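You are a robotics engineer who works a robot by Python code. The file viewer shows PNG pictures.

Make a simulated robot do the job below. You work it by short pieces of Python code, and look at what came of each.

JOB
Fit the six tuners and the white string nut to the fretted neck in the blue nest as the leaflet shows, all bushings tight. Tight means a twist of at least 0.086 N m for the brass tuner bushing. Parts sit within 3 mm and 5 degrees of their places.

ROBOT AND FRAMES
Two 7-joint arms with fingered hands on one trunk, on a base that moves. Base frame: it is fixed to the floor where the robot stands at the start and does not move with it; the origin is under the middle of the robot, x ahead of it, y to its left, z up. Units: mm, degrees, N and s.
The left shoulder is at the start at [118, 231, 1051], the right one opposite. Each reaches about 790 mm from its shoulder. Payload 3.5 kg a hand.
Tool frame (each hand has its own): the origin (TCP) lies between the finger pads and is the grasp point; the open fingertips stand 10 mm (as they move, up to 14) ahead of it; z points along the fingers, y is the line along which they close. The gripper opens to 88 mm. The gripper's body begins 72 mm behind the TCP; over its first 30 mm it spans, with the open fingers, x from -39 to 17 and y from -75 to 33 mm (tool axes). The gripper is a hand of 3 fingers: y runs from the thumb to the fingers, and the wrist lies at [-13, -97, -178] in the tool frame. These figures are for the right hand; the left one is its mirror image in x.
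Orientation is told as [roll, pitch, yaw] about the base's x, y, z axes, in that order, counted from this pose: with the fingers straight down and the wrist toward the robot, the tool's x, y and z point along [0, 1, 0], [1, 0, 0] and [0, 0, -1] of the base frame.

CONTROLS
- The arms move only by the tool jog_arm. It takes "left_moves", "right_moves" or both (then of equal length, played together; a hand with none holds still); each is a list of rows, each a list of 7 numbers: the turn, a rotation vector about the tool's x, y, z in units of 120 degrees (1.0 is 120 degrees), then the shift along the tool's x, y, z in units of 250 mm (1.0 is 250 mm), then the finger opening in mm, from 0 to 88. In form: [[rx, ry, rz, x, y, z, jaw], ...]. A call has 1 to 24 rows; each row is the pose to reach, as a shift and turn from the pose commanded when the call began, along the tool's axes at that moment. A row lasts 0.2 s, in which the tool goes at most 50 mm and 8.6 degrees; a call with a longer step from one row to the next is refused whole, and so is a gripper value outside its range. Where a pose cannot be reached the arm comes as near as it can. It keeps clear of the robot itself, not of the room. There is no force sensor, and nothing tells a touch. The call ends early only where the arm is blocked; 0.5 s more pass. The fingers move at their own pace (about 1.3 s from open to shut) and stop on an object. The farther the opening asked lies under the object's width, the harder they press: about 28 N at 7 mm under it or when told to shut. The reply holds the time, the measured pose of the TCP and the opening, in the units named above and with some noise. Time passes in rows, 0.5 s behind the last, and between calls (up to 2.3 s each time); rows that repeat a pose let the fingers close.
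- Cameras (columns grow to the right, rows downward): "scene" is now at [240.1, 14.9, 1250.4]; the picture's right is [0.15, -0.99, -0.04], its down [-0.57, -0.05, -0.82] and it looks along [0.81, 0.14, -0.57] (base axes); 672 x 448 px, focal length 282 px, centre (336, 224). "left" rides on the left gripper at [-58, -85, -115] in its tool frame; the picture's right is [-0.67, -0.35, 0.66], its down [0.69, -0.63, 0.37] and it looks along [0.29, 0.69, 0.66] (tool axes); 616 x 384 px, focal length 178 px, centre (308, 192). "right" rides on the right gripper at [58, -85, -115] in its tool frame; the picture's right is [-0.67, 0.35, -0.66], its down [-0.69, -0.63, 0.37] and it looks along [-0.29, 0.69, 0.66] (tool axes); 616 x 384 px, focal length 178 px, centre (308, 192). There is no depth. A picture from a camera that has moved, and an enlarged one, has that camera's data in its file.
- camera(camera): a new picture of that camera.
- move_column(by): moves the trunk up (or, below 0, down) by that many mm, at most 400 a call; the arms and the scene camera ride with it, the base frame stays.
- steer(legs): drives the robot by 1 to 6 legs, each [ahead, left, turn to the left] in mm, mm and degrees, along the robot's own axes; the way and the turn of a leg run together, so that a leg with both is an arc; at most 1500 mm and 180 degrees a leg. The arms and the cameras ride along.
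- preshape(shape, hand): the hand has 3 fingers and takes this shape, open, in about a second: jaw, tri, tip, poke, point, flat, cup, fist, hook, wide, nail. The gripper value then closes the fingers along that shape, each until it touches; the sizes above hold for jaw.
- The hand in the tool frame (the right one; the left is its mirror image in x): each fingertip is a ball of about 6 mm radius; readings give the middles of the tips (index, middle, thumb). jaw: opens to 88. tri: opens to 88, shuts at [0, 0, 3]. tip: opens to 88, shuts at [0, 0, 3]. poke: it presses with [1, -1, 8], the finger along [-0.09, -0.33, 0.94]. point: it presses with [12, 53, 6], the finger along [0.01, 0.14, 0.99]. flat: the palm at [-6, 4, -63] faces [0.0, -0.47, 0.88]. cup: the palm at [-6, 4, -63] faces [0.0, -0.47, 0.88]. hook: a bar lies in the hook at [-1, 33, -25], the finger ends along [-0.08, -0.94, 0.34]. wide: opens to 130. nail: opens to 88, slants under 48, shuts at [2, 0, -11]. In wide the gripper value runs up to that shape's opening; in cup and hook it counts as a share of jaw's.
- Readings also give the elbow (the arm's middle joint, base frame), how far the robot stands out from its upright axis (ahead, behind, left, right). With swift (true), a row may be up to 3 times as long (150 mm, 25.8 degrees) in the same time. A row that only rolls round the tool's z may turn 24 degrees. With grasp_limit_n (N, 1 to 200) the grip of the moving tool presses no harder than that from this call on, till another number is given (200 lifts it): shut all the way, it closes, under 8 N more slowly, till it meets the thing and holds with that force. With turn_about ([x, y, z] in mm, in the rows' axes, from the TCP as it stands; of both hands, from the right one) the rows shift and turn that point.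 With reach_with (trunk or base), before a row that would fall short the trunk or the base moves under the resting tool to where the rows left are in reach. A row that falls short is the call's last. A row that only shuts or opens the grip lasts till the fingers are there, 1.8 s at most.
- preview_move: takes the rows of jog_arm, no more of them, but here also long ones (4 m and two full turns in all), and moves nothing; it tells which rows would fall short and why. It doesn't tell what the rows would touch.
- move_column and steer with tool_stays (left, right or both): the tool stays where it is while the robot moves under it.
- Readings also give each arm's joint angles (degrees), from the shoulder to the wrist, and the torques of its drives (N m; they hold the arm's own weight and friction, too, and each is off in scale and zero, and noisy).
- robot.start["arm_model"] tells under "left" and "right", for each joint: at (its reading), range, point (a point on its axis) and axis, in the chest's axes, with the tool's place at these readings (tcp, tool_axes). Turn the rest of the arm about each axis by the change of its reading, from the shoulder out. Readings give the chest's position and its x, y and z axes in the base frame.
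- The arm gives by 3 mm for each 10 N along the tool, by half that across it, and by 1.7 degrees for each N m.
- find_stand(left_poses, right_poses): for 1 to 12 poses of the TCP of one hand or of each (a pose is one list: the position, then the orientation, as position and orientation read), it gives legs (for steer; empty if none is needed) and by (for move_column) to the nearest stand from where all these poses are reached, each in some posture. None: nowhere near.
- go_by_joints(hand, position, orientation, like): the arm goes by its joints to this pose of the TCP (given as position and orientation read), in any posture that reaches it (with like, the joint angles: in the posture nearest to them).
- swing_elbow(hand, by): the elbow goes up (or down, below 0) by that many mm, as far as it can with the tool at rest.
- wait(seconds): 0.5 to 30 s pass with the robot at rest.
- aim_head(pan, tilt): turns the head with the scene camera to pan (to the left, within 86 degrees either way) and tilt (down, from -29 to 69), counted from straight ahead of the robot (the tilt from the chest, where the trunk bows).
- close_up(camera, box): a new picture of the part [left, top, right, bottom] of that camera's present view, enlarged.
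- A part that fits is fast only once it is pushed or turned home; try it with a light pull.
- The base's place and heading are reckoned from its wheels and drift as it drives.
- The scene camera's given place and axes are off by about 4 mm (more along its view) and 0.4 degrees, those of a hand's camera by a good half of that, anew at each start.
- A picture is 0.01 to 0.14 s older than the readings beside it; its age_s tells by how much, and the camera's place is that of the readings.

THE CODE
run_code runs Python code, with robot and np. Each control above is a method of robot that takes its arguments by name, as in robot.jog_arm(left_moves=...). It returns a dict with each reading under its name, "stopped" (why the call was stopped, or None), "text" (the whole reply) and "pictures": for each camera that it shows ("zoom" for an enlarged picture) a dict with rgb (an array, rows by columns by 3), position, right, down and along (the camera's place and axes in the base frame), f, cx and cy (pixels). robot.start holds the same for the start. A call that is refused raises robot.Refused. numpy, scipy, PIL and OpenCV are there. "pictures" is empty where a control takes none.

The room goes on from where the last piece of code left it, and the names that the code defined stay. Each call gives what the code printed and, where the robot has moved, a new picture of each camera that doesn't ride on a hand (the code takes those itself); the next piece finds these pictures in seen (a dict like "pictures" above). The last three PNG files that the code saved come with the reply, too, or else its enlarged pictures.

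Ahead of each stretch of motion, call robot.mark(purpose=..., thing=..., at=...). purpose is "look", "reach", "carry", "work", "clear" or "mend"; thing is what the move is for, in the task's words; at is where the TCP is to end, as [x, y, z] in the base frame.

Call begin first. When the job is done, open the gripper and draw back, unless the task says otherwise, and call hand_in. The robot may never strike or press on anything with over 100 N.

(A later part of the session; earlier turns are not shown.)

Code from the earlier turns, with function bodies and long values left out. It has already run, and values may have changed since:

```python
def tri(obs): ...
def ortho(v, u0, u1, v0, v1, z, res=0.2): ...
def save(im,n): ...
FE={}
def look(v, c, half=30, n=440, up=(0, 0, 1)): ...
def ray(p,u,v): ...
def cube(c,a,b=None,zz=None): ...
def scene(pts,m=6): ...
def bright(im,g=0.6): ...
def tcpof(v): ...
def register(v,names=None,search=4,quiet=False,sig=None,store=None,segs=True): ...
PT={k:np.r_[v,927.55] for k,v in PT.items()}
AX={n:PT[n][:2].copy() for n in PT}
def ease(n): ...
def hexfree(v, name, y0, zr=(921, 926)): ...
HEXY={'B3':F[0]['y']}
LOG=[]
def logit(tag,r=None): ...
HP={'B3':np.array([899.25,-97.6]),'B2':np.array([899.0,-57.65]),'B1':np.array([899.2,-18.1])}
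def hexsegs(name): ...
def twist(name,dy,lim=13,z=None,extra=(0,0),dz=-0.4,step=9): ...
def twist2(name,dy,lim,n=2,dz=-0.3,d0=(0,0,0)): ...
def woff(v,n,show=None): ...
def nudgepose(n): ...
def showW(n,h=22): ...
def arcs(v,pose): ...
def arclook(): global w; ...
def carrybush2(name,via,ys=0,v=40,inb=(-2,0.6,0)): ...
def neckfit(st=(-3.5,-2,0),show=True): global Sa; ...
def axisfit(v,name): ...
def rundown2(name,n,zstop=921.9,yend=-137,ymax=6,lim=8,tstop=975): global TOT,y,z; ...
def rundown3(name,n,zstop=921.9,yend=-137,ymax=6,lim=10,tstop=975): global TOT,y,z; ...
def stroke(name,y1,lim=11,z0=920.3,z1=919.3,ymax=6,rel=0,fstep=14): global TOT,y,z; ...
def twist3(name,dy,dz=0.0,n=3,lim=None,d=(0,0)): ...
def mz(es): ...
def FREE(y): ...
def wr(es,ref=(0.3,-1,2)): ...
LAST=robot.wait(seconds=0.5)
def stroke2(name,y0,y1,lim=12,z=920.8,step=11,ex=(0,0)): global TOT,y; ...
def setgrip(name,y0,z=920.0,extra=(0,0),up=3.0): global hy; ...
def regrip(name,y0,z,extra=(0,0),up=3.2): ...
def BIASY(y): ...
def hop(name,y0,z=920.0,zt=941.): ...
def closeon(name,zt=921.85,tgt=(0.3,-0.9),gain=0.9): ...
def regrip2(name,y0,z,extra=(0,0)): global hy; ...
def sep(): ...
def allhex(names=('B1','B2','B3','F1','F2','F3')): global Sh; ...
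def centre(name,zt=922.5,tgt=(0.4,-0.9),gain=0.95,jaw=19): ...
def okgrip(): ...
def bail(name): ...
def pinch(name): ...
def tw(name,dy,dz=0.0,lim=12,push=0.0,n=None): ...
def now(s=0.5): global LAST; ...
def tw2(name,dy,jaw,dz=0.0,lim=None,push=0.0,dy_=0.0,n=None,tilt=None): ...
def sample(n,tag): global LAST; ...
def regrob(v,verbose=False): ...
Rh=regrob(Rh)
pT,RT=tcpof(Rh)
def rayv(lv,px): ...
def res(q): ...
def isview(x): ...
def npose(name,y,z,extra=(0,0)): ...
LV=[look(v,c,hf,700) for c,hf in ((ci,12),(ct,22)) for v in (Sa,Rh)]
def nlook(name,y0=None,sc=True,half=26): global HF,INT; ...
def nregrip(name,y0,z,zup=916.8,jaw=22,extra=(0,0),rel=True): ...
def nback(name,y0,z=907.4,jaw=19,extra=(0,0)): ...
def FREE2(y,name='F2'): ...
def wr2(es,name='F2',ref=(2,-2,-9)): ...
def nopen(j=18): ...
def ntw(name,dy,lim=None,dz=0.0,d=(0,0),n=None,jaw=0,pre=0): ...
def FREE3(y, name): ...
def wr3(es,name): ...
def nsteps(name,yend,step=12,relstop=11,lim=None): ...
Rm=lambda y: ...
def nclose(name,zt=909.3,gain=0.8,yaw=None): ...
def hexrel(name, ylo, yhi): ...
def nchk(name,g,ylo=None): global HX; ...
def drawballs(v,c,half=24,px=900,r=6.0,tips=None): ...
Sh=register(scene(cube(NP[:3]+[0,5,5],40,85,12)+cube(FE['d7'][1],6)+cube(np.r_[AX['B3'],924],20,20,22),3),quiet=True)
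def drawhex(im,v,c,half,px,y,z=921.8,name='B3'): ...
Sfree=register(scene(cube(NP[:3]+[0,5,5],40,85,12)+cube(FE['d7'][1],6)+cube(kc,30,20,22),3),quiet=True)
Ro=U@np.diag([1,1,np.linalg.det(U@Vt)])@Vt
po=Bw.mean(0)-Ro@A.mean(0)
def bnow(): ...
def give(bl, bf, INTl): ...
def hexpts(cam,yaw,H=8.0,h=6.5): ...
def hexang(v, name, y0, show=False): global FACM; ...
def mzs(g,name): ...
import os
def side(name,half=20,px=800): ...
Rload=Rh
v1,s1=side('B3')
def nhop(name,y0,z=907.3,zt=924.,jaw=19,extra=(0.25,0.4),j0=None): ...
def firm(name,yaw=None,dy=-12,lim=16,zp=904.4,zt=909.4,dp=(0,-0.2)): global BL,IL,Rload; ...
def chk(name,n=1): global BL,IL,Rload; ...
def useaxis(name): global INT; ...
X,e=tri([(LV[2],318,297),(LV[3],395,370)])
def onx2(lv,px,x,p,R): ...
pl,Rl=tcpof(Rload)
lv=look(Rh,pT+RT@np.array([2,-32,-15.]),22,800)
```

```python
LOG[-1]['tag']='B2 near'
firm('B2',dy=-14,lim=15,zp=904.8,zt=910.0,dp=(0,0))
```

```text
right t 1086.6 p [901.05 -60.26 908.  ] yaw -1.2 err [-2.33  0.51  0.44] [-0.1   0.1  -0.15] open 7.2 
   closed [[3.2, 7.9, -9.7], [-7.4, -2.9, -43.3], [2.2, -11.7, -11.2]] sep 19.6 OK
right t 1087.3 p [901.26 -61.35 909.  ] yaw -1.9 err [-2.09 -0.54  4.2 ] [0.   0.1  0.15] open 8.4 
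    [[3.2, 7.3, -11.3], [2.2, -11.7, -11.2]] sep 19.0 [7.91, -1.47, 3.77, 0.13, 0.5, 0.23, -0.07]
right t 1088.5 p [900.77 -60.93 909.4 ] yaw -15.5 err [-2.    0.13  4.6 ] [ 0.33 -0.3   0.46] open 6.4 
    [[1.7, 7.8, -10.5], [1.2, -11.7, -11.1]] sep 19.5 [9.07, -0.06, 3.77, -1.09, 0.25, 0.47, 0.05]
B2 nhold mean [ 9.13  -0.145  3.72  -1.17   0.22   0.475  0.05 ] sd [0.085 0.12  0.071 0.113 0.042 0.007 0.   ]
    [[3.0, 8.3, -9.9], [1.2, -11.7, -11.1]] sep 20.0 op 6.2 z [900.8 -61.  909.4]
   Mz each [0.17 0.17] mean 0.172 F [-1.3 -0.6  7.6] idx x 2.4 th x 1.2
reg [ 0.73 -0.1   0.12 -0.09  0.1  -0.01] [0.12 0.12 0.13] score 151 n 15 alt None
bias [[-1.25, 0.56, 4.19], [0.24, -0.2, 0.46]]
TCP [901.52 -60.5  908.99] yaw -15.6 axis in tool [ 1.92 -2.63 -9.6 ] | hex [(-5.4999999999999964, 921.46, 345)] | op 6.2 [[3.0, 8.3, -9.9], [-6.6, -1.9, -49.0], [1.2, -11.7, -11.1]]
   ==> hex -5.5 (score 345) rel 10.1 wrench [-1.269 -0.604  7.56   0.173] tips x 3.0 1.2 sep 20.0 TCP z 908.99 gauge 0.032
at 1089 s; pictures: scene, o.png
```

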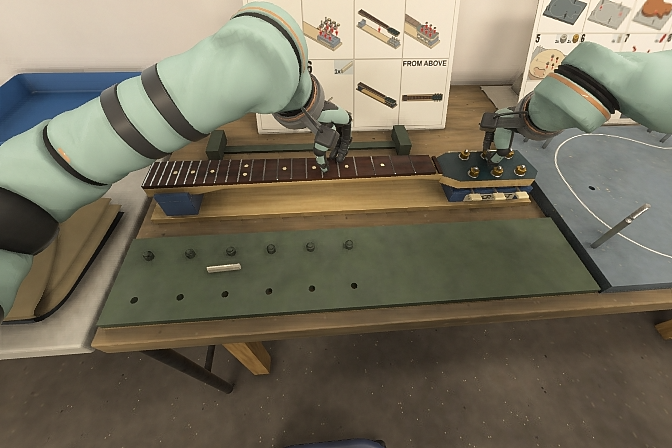

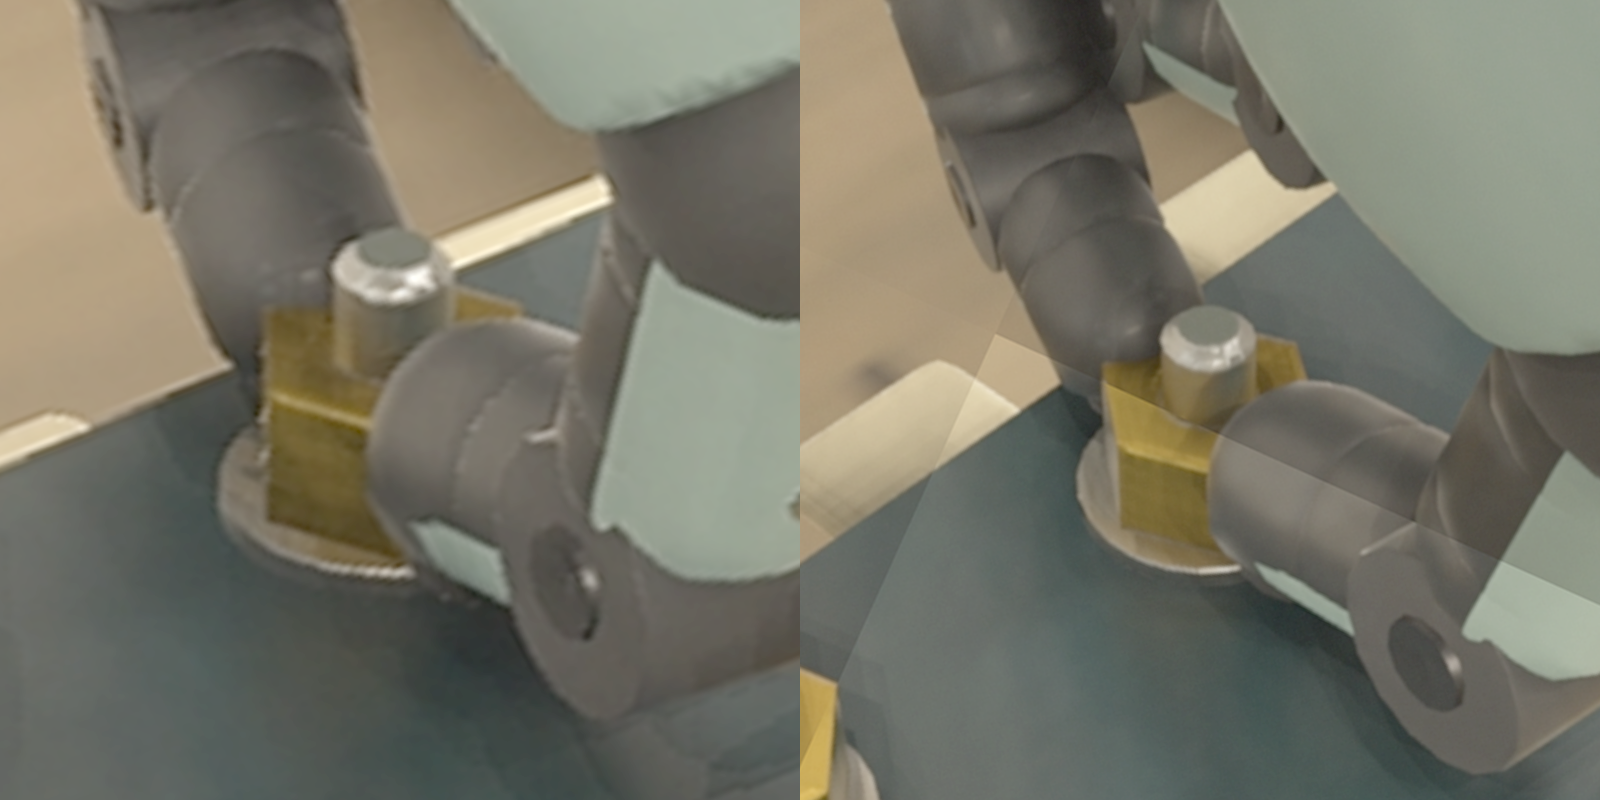

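```python
ntw('B2',-5,n=1,d=(-0.2,0))
chk('B2',1)
```

```text
right t 1089.6 p [899.74 -60.31 908.7 ] yaw -20.7 err [-2.74  0.97  3.9 ] [-0.04 -0.09  0.25] open 6.6 
    [[3.0, 8.3, -9.9], [1.2, -11.7, -11.1]] sep 20.0 [8.47, -0.45, 3.3, -0.29, 0.57, 0.89, -0.1]
B2 nhold mean [ 8.615 -0.425  3.365 -0.08   0.62   0.835 -0.105] sd [0.205 0.035 0.092 0.297 0.071 0.078 0.007]
    [[3.0, 8.3, -9.9], [1.2, -11.7, -11.1]] sep 20.0 op 6.6 z [899.6 -60.3 908.7]
   Mz each [0.1  0.07] mean 0.087 F [-3.  -4.3  7.2] idx x 3.0 th x 1.2
reg [ 0.53 -0.29  0.64 -0.1   0.09  0.02] [0.12 0.12 0.12] score 147 n 13 alt (128, array([ 1.3, -1. , -0.9]))
bias [[-1.53, 0.11, 3.99], [-0.14, -0.01, 0.17]]
TCP [900.95 -61.18 908.79] yaw -20.8 axis in tool [ 2.4  -2.5  -9.82] | hex [(-15.499999999999996, 921.7, 378)] | op 6.6 [[3.0, 8.3, -9.9], [-6.6, -1.9, -49.0], [1.2, -11.7, -11.1]]
   ==> hex -15.5 (score 378) rel 5.3 wrench [-3.    -4.294  7.233  0.087] tips x 3.0 1.2 sep 20.0 TCP z 908.79 gauge 0.043
at 1090 s; pictures: scene, o.png
```

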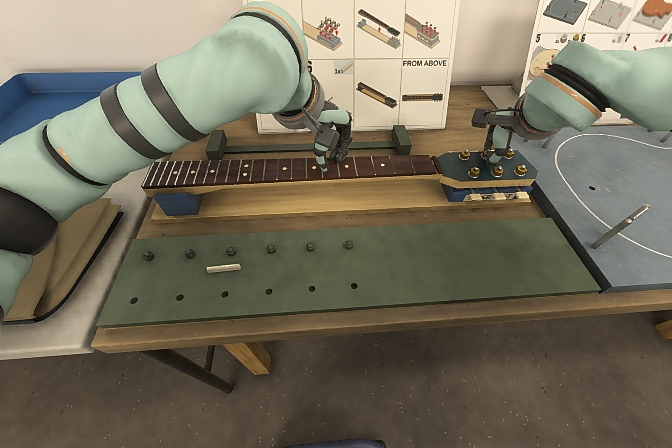

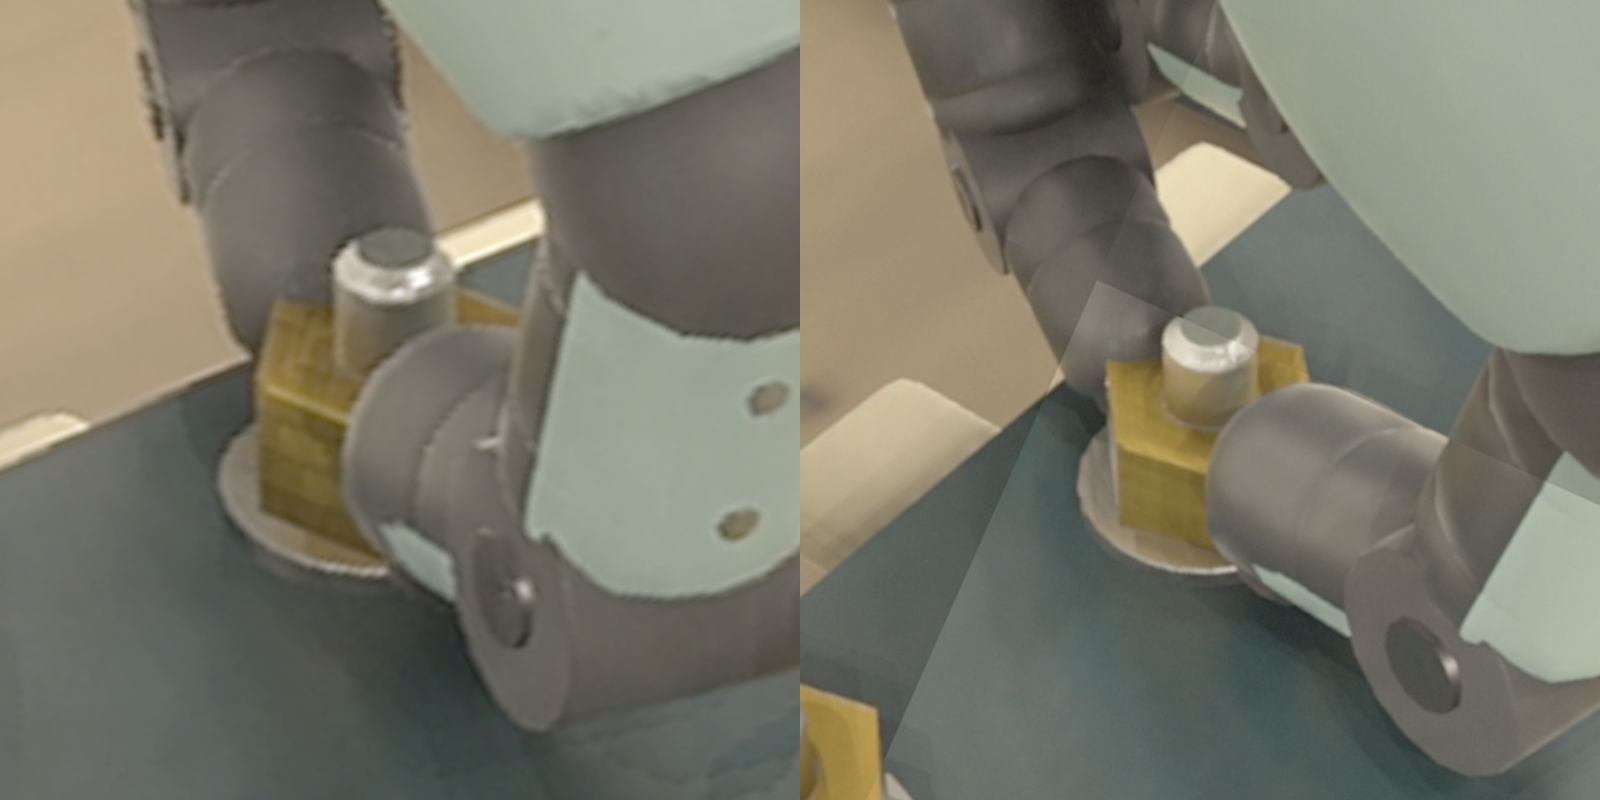

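```python
ntw('B2',-8,n=2,d=(-0.2,0.1))
chk('B2',1)
```

```text
right t 1090.9 p [899.38 -60.58 908.7 ] yaw -28.5 err [-2.71  0.94  3.9 ] [ 0.13 -0.18  0.46] open 6.2 
    [[3.0, 8.3, -9.9], [1.2, -11.7, -11.1]] sep 20.0 [9.4, -0.35, 3.78, -1.31, 0.29, 0.52, 0.04]
B2 nhold mean [ 9.545 -0.46   3.625 -0.995  0.255  0.42  -0.025] sd [0.205 0.156 0.219 0.445 0.049 0.141 0.092]
    [[3.0, 8.3, -9.9], [1.2, -11.7, -11.1]] sep 20.0 op 6.2 z [899.4 -60.7 908.7]
   Mz each [0.18 0.  ] mean 0.088 F [-1.6 -0.5  7.6] idx x 3.0 th x 1.2
reg [ 0.58 -0.72 -0.25 -0.06  0.05  0.08] [0.15 0.12 0.12] score 134 n 15 alt None
bias [[-1.53, 0.04, 3.92], [0.03, 0.01, 0.43]]
TCP [900.56 -61.49 908.72] yaw -28.6 axis in tool [ 2.48 -2.62 -9.88] | hex [(-22.499999999999996, 921.57, 347)] | op 6.2 [[3.0, 8.3, -9.9], [-6.6, -1.9, -49.0], [1.2, -11.7, -11.1]]
   ==> hex -22.5 (score 346) rel 6.1 wrench [-1.593 -0.465  7.612  0.089] tips x 3.0 1.2 sep 20.0 TCP z 908.72 gauge 0.034
at 1091 s; pictures: scene, o.png
```

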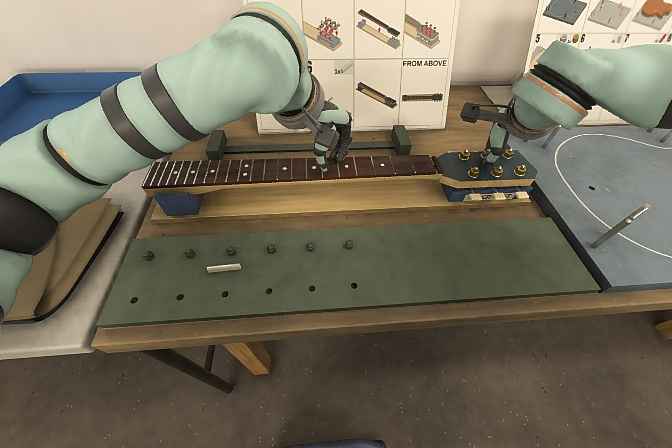

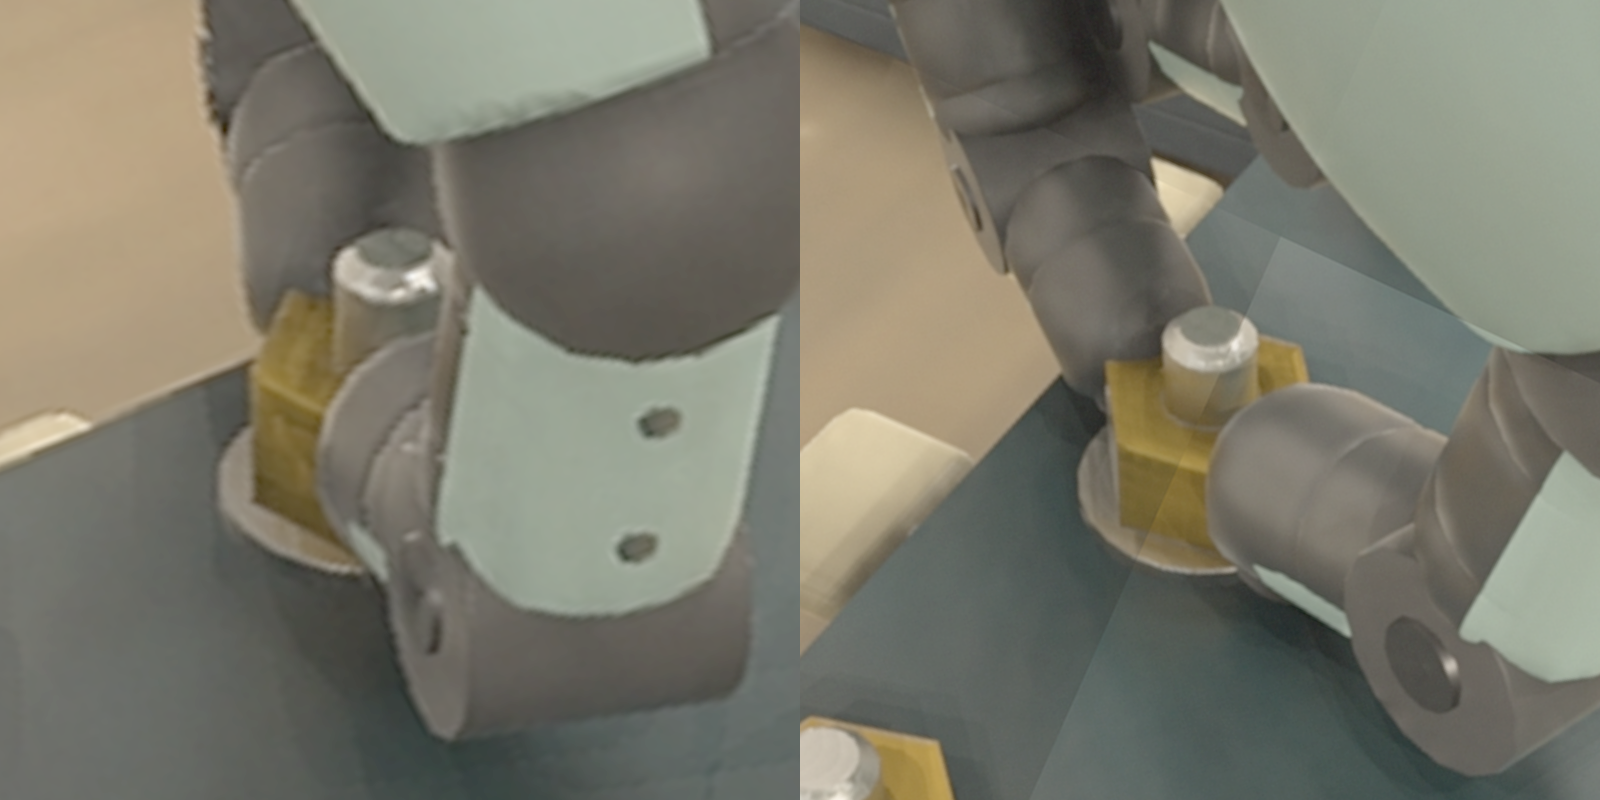

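```python
ntw('B2',-12,n=2,d=(-0.2,0))
chk('B2',1)
```

```text
right t 1092.2 p [899.08 -62.17 909.2 ] yaw -40.9 err [-2.31 -0.59  4.4 ] [-0.08  0.07  0.15] open 6.4 
    [[3.7, 7.8, -9.6], [2.1, -13.0, -10.8]] sep 20.8 [10.15, -0.96, 4.71, -0.51, 0.31, -0.55, 0.06]
B2 nhold mean [10.56  -0.82   5.055 -0.74   0.125 -0.705  0.085] sd [0.58  0.198 0.488 0.325 0.262 0.219 0.035]
    [[4.9, 7.5, -9.8], [2.6, -12.9, -10.4]] sep 20.4 op 6.6 z [899.7 -62.8 908. ]
   Mz each [ 0.01 -0.01] mean 0.002 F [5.1 1.1 9.4] idx x 4.3 th x 2.4
reg [-0.49 -0.27  0.03 -0.08  0.05 -0.  ] [0.15 0.11 0.11] score 118 n 15 alt None
bias [[-2.83, -1.57, 3.66], [-0.0, -0.01, 0.35]]
TCP [898.55 -63.15 908.46] yaw -40.7 axis in tool [  4.37  -2.61 -10.14] | hex [(-30.999999999999993, 921.56, 375)] | op 6.6 [[4.9, 7.5, -9.8], [-6.6, -1.9, -49.0], [2.6, -12.9, -10.4]]
   ==> hex -31.0 (score 375) rel 9.7 wrench [5.063 1.1   9.392 0.002] tips x 4.9 2.6 sep 20.4 TCP z 908.46 gauge -0.064
at 1093 s; pictures: scene, o.png
```

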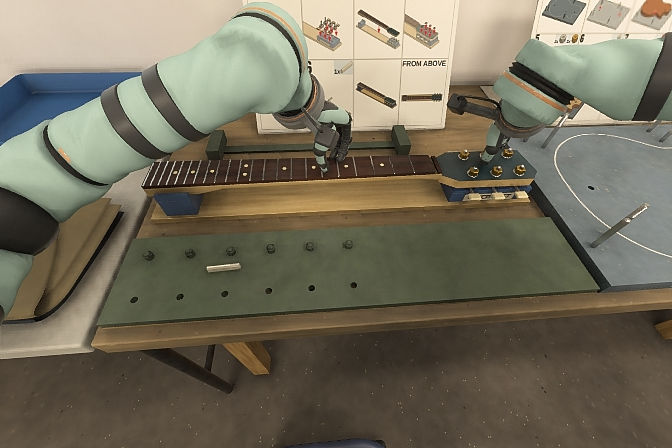

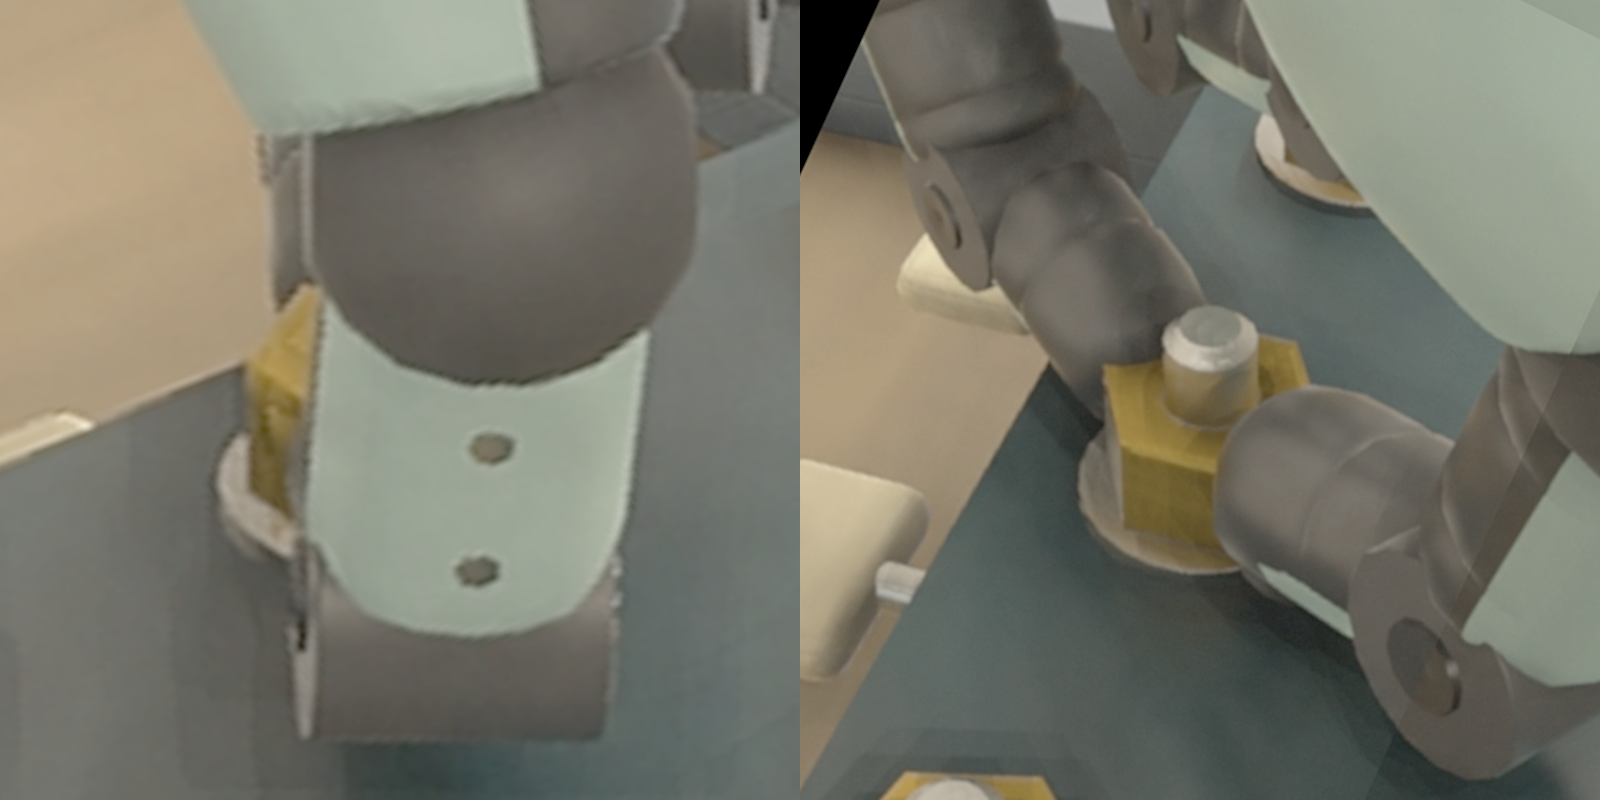

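```python
def mzs(g,name): 
    v=np.array([wr3([e],name) for e in g]);m=v[:,3]+0.013*v[:,0];print('   Mz each',v[:,3].round(2),'corrected %.3f'%m.mean(),'F',v[:,:3].mean(0).round(1),'idx x %.1f th x %.1f'%tuple(np.mean([e['tips'] for e in g],0)[[0,2],0]));return m.mean()
ntw('B2',-8,n=2,d=(0.2,0))
chk('B2',1)
```

```text
right t 1093.5 p [900.42 -60.18 908.7 ] yaw -48.5 err [-0.76  1.11  3.9 ] [-0.06  0.22  0.44] open 6.6 
    [[3.1, 8.3, -10.3], [0.7, -13.2, -10.8]] sep 21.5 [10.35, -0.14, 3.89, -1.03, 0.49, 0.41, 0.07]
B2 nhold mean [10.47   0.305  3.885 -0.96   0.4    0.32   0.06 ] sd [0.17  0.629 0.007 0.099 0.127 0.127 0.014]
    [[2.8, 9.2, -10.2], [0.6, -13.2, -11.5]] sep 22.4 op 6.8 z [900.6 -60.5 908.5]
   Mz each [0.2  0.14] corrected 0.155 F [-0.8 -0.2  7.8] idx x 3.0 th x 0.6
reg [-1.09 -0.83 -0.31 -0.06 -0.01  0.02] [0.15 0.12 0.1 ] score 132 n 12 alt (18, array([ 1.7, -0.6, -1. ]))
bias [[-2.08, -0.72, 3.91], [-0.04, 0.28, 0.47]]
TCP [899.11 -62.01 908.71] yaw -48.5 axis in tool [ 2.72 -2.74 -9.89] | hex [(-37.0, 921.67, 356)] | op 6.8 [[2.8, 9.2, -10.2], [-6.6, -1.9, -49.0], [0.6, -13.2, -11.5]]
   ==> hex -35.0 (score 355) rel 13.5 wrench [-0.822 -0.218  7.82   0.166] tips x 2.8 0.6 sep 22.4 TCP z 908.71 gauge 0.052
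at 1094 s; pictures: scene, o.png
```

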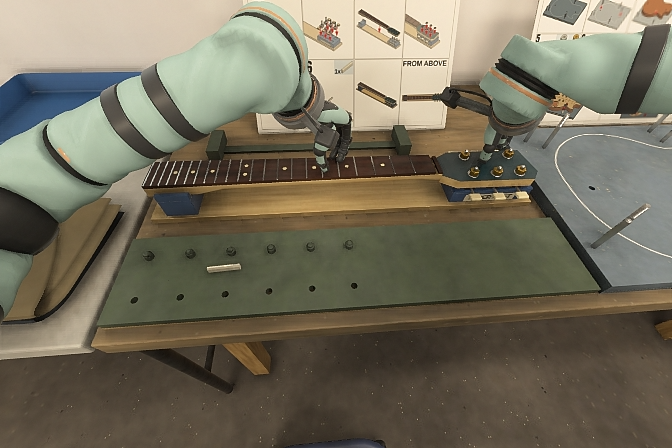

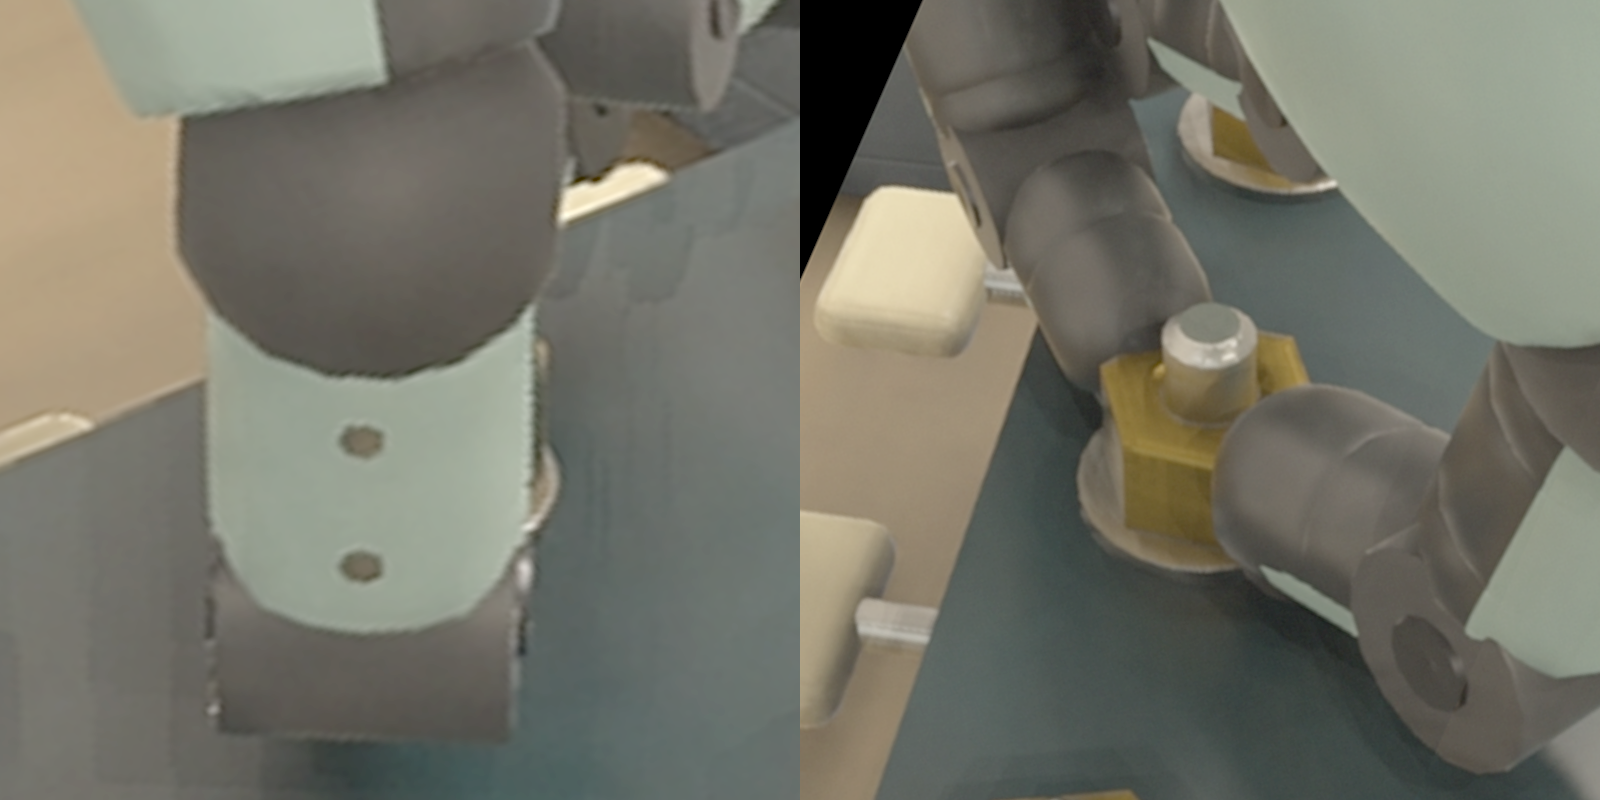

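```python
ntw('B2',-5,n=1)
chk('B2',2)
```

```text
right t 1094.6 p [898.04 -61.55 904.4 ] yaw -53.6 err [-2.93 -0.4  -0.4 ] [0.2  0.4  0.44] open 6.9 
    [[3.3, 4.0, -13.0], [3.2, -9.8, -12.8]] sep 13.8 [15.51, 0.65, 6.27, -2.81, -0.43, 0.14, 0.09]
B2 nhold mean [14.48   0.82   5.433 -1.97  -0.007  0.68  -0.067] sd [0.899 0.412 0.794 0.795 0.384 0.478 0.143]
    [[3.4, 6.4, -10.9], [0.0, -11.4, -13.5]] sep 17.8 op 6.2 z [899.  -61.5 906.5]
   Mz each [0.1  0.05 0.  ] corrected -0.010 F [-4.8 -1.2 -1.3] idx x 3.4 th x 1.7
reg [ 0.2  -0.3  -0.31 -0.03 -0.04  0.15] [0.15 0.12 0.11] score 126 n 15 alt None
bias [[-1.14, -0.34, 0.84], [0.17, -0.15, 0.41]]
TCP [899.83 -61.5  905.64] yaw -53.6 axis in tool [  1.64  -2.86 -12.96] | hex [(-42.99999999999999, 921.66, 302)] | op 6.2 [[3.4, 6.4, -10.9], [-6.3, -1.2, -48.8], [0.0, -11.4, -13.5]]
   ==> hex -43.0 (score 301) rel 10.6 wrench [-4.834 -1.191 -1.309  0.053] tips x 3.4 0.0 sep 17.8 TCP z 905.64 gauge 0.102
at 1096 s; pictures: scene, o.png
```

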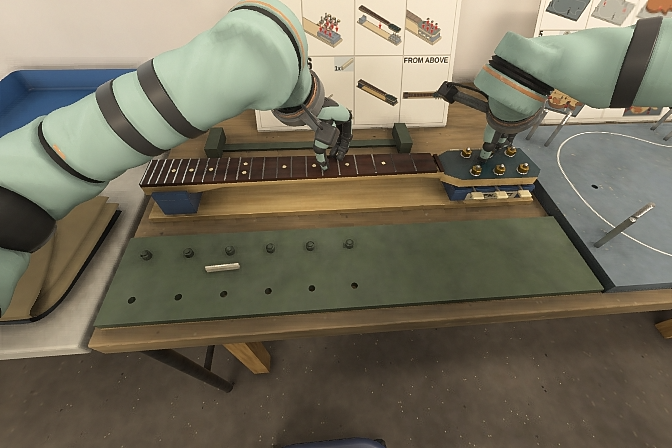

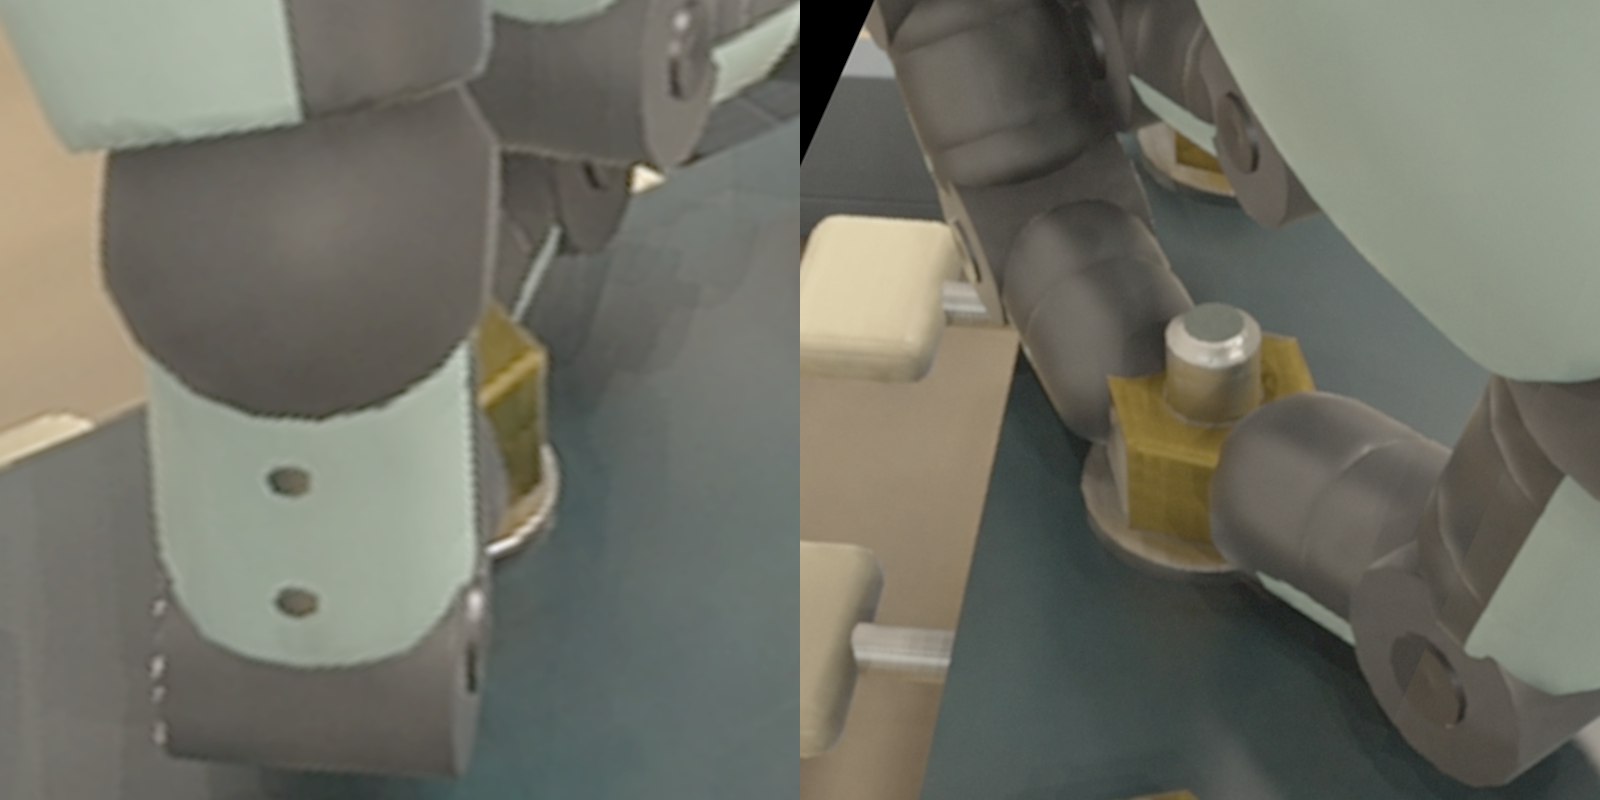

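```python
nopen(19);logit('B2 nopen');nlook('B2',-43,sc=False);print(hexang(Rh,'B2',-43),HF[-1]['xy']);os.replace('o.png','o2.png')
H0=allhex(('B1','B3','F1','F2','F3'))
```

```text
right t 1096.6 p [898.25 -62.13 907.8 ] yaw -53.7 err [-2.72 -0.97  3.  ] [0.24 0.18 0.25] open 19.1 
[[1.7, 14.3, -9.3], [-7.0, -3.2, -40.1], [1.9, -16.4, -12.6]]
moved during pictures [ 0.14  0.33 -0.1 ]
reg [-0.55 -0.1  -1.18 -0.04 -0.03  0.07] [0.14 0.12 0.1 ] score 138 n 15 alt None
bias [[-2.42, -0.81, 1.14], [0.2, 0.15, 0.32]]
TCP [898.55 -61.97 905.94] yaw -53.7 axis in tool [  2.89  -2.54 -12.64] | hex [(-42.5, 921.7, 551)] | op 19.1 [[1.7, 14.3, -9.3], [-7.0, -3.2, -40.1], [1.9, -16.4, -12.6]]
[(-42.0, 585), (-42.5, 551)] [898.9860009  -58.24409276]
B1 axis [900.24 -18.3 ] z 921.84 yaw -133.0 (was -132.5) score 761
B3 axis [900.28 -98.11] z 921.80 yaw -104.8 (was -110.3) score 789
F1 axis [856.18 -18.11] z 921.80 yaw -56.0 (was -64.0) score 783
F2 axis [855.83 -57.97] z 921.77 yaw -171.0 (was -175.0) score 814
F3 axis [856.22 -98.24] z 921.96 yaw -169.0 (was -169.5) score 846
at 1103 s; pictures: scene, o2.png, o.png
```

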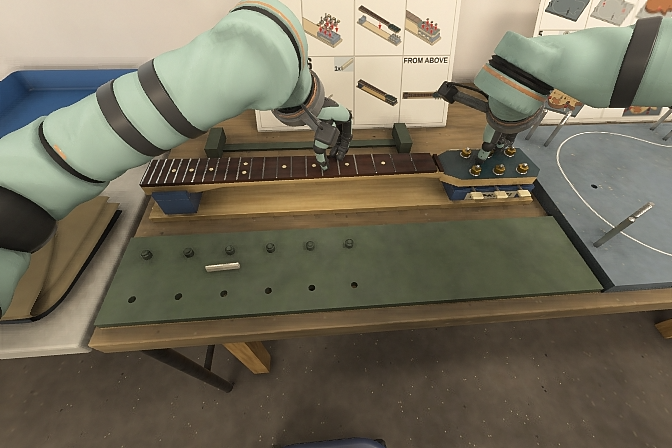

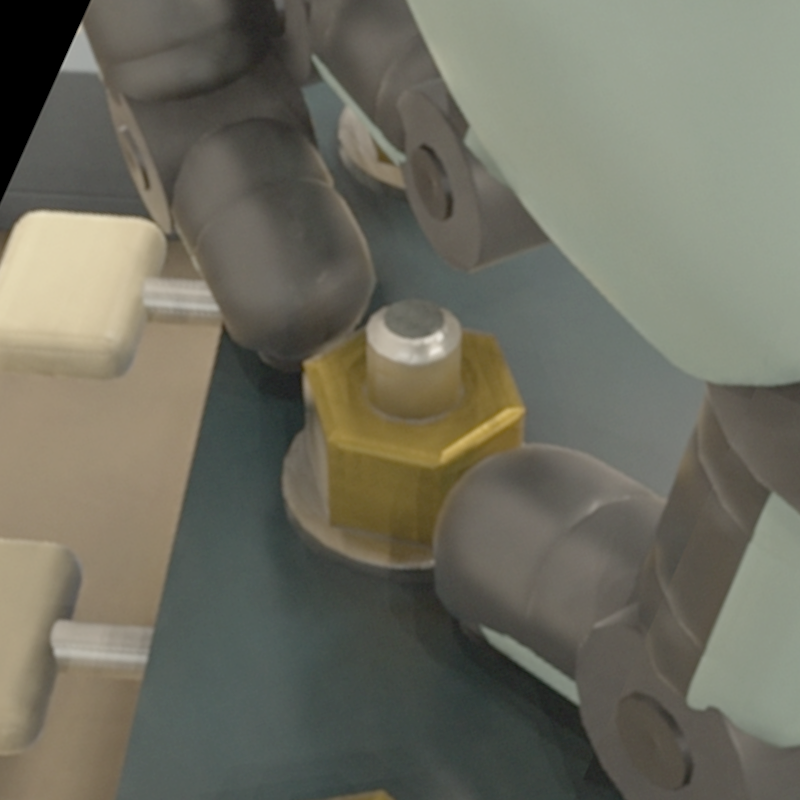

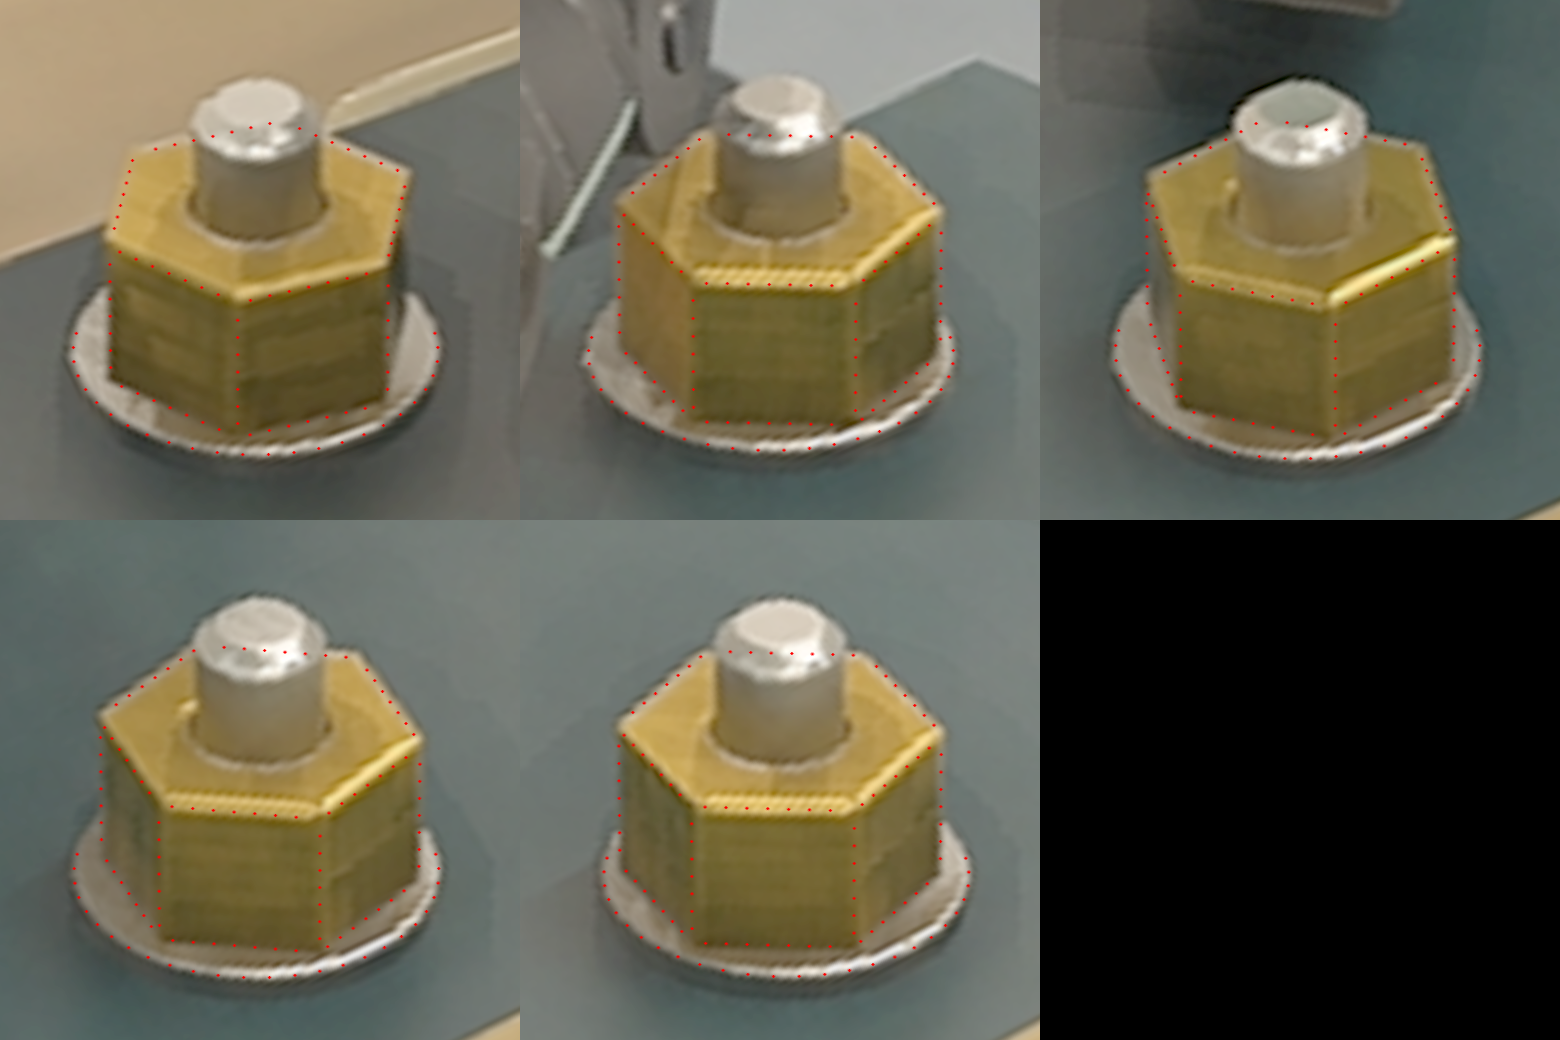

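```python
ARCH=[(1008,Sfree),(1040,v1),(1103,Sh)]
Sk=register(scene(cube(np.array([870,-58,905.]),85,85,30)+cube(FE['d7'][1],6),3),quiet=True);ARCH.append((1103.5,Sk))
ims=[bright(ortho(v,800,950,-135,15,903,0.19),0.6) for v in (Sfree,Sk)]
save(np.hstack(ims),'o.png')
for t,v in ARCH:
    print(t,[(n,hexfree(v,n,HEXY[n],zr=(921.2,922.8))['y']) for n in ('B1','F1','F2','F3')])
```

```text
1008 [('B1', -133.5), ('F1', -64.0), ('F2', -174.0), ('F3', -163.5)]
1040 [('B1', -133.5), ('F1', -63.5), ('F2', -175.0), ('F3', -163.0)]
1103 [('B1', -133.0), ('F1', -56.0), ('F2', -171.0), ('F3', -169.0)]
1103.5 [('B1', -132.5), ('F1', -58.5), ('F2', -171.0), ('F3', -168.0)]
at 1107 s; pictures: o.png
```

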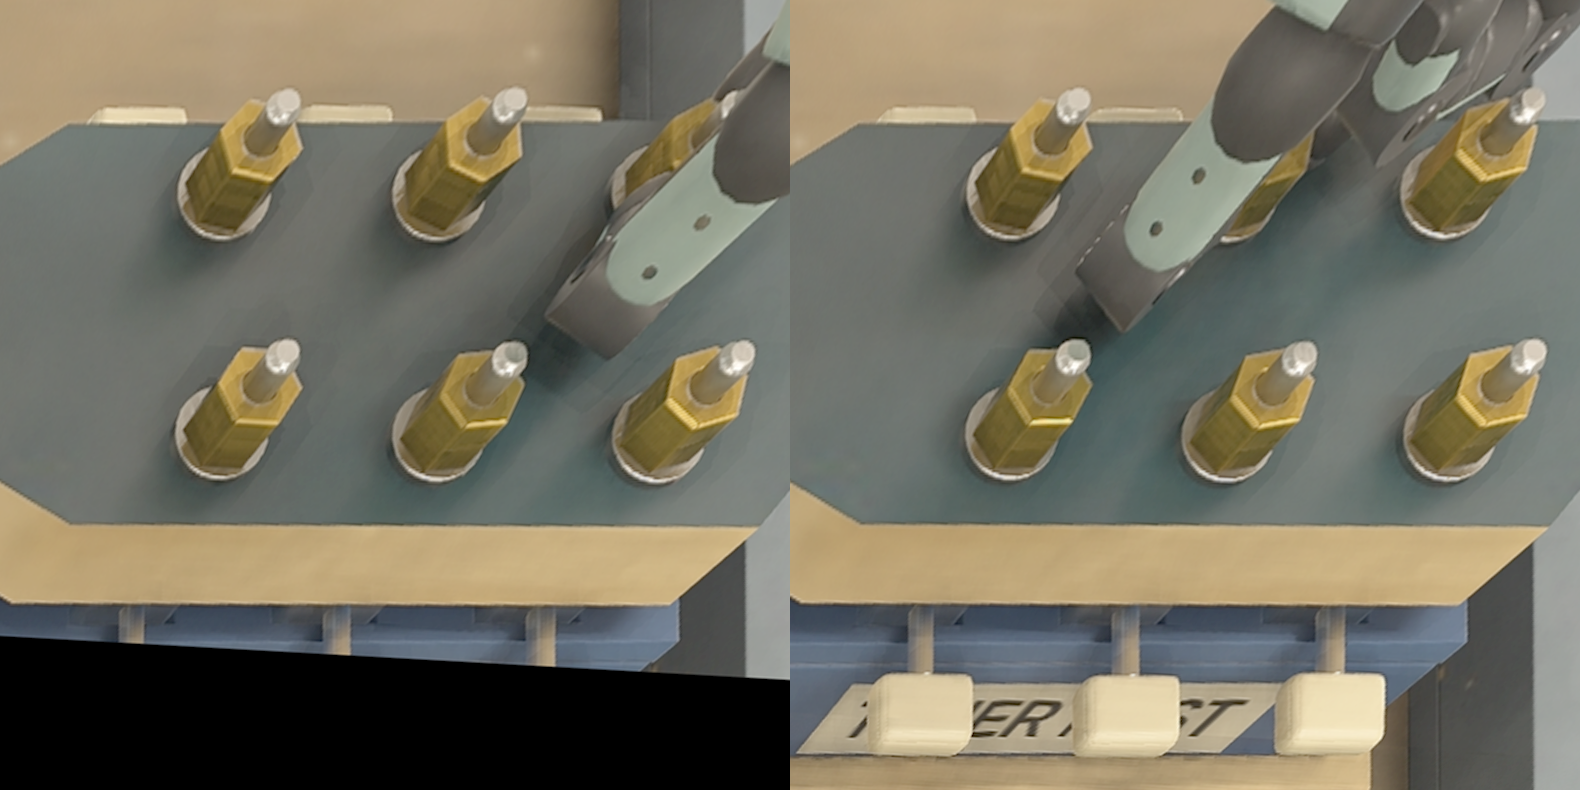

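```python
HEXY.update(B2=-162.5,B3=-104.8,F1=-58.,F2=-171.,F3=-168.5)
for n in HEXY: hexsegs(n)
inh=np.array([2.6,-1.9])
nregrip('B2',16.5,907.9,zup=916.3,jaw=18,extra=(0.9,0.1))
nlook('B2',17);useaxis('B2');ARCH.append((LAST['time'] if 'time' in LAST else 0,Sh));print(LAST['right_joint angles'])
print([(n,hexfree(Sh,n,HEXY[n],zr=(921.2,922.8))['y']) for n in ('B1','B3','F1','F2','F3')])
```

```text
right t 1109.2 p [901.52 -60.07 908.5 ] yaw 16.6 err [-1.75 -0.1   0.6 ] [0.16 0.15 0.16] open 18.9 
[12.39, 0.0, 6.94, -1.59, -0.19, -0.38, 0.01]
reg [ 0.76  0.07  1.02 -0.05  0.09  0.02] [0.09 0.16 0.12] score 162 n 13 alt (133, array([ 0.9, -0. ,  0.3]))
bias [[-1.0, -0.53, 1.07], [0.11, 0.24, 0.18]]
TCP [902.28 -60.5  908.97] yaw 16.7 axis in tool [ 3.42 -1.95 -9.58] | hex [(18.0, 921.87, 602), (18.5, 921.97, 722)] | op 18.9 [[1.7, 14.3, -9.3], [-6.6, -3.5, -39.2], [1.9, -16.4, -12.6]]
axis [899.3  -57.81] in tool [ 3.46 -1.78 -9.58]
[121.5, 89.7, -108.8, 104.1, -101.0, 45.4, -165.7]
[('B1', -134.0), ('B3', -119.3), ('F1', -56.0), ('F2', -169.0), ('F3', -168.5)]
at 1109 s; pictures: scene, o.png
```

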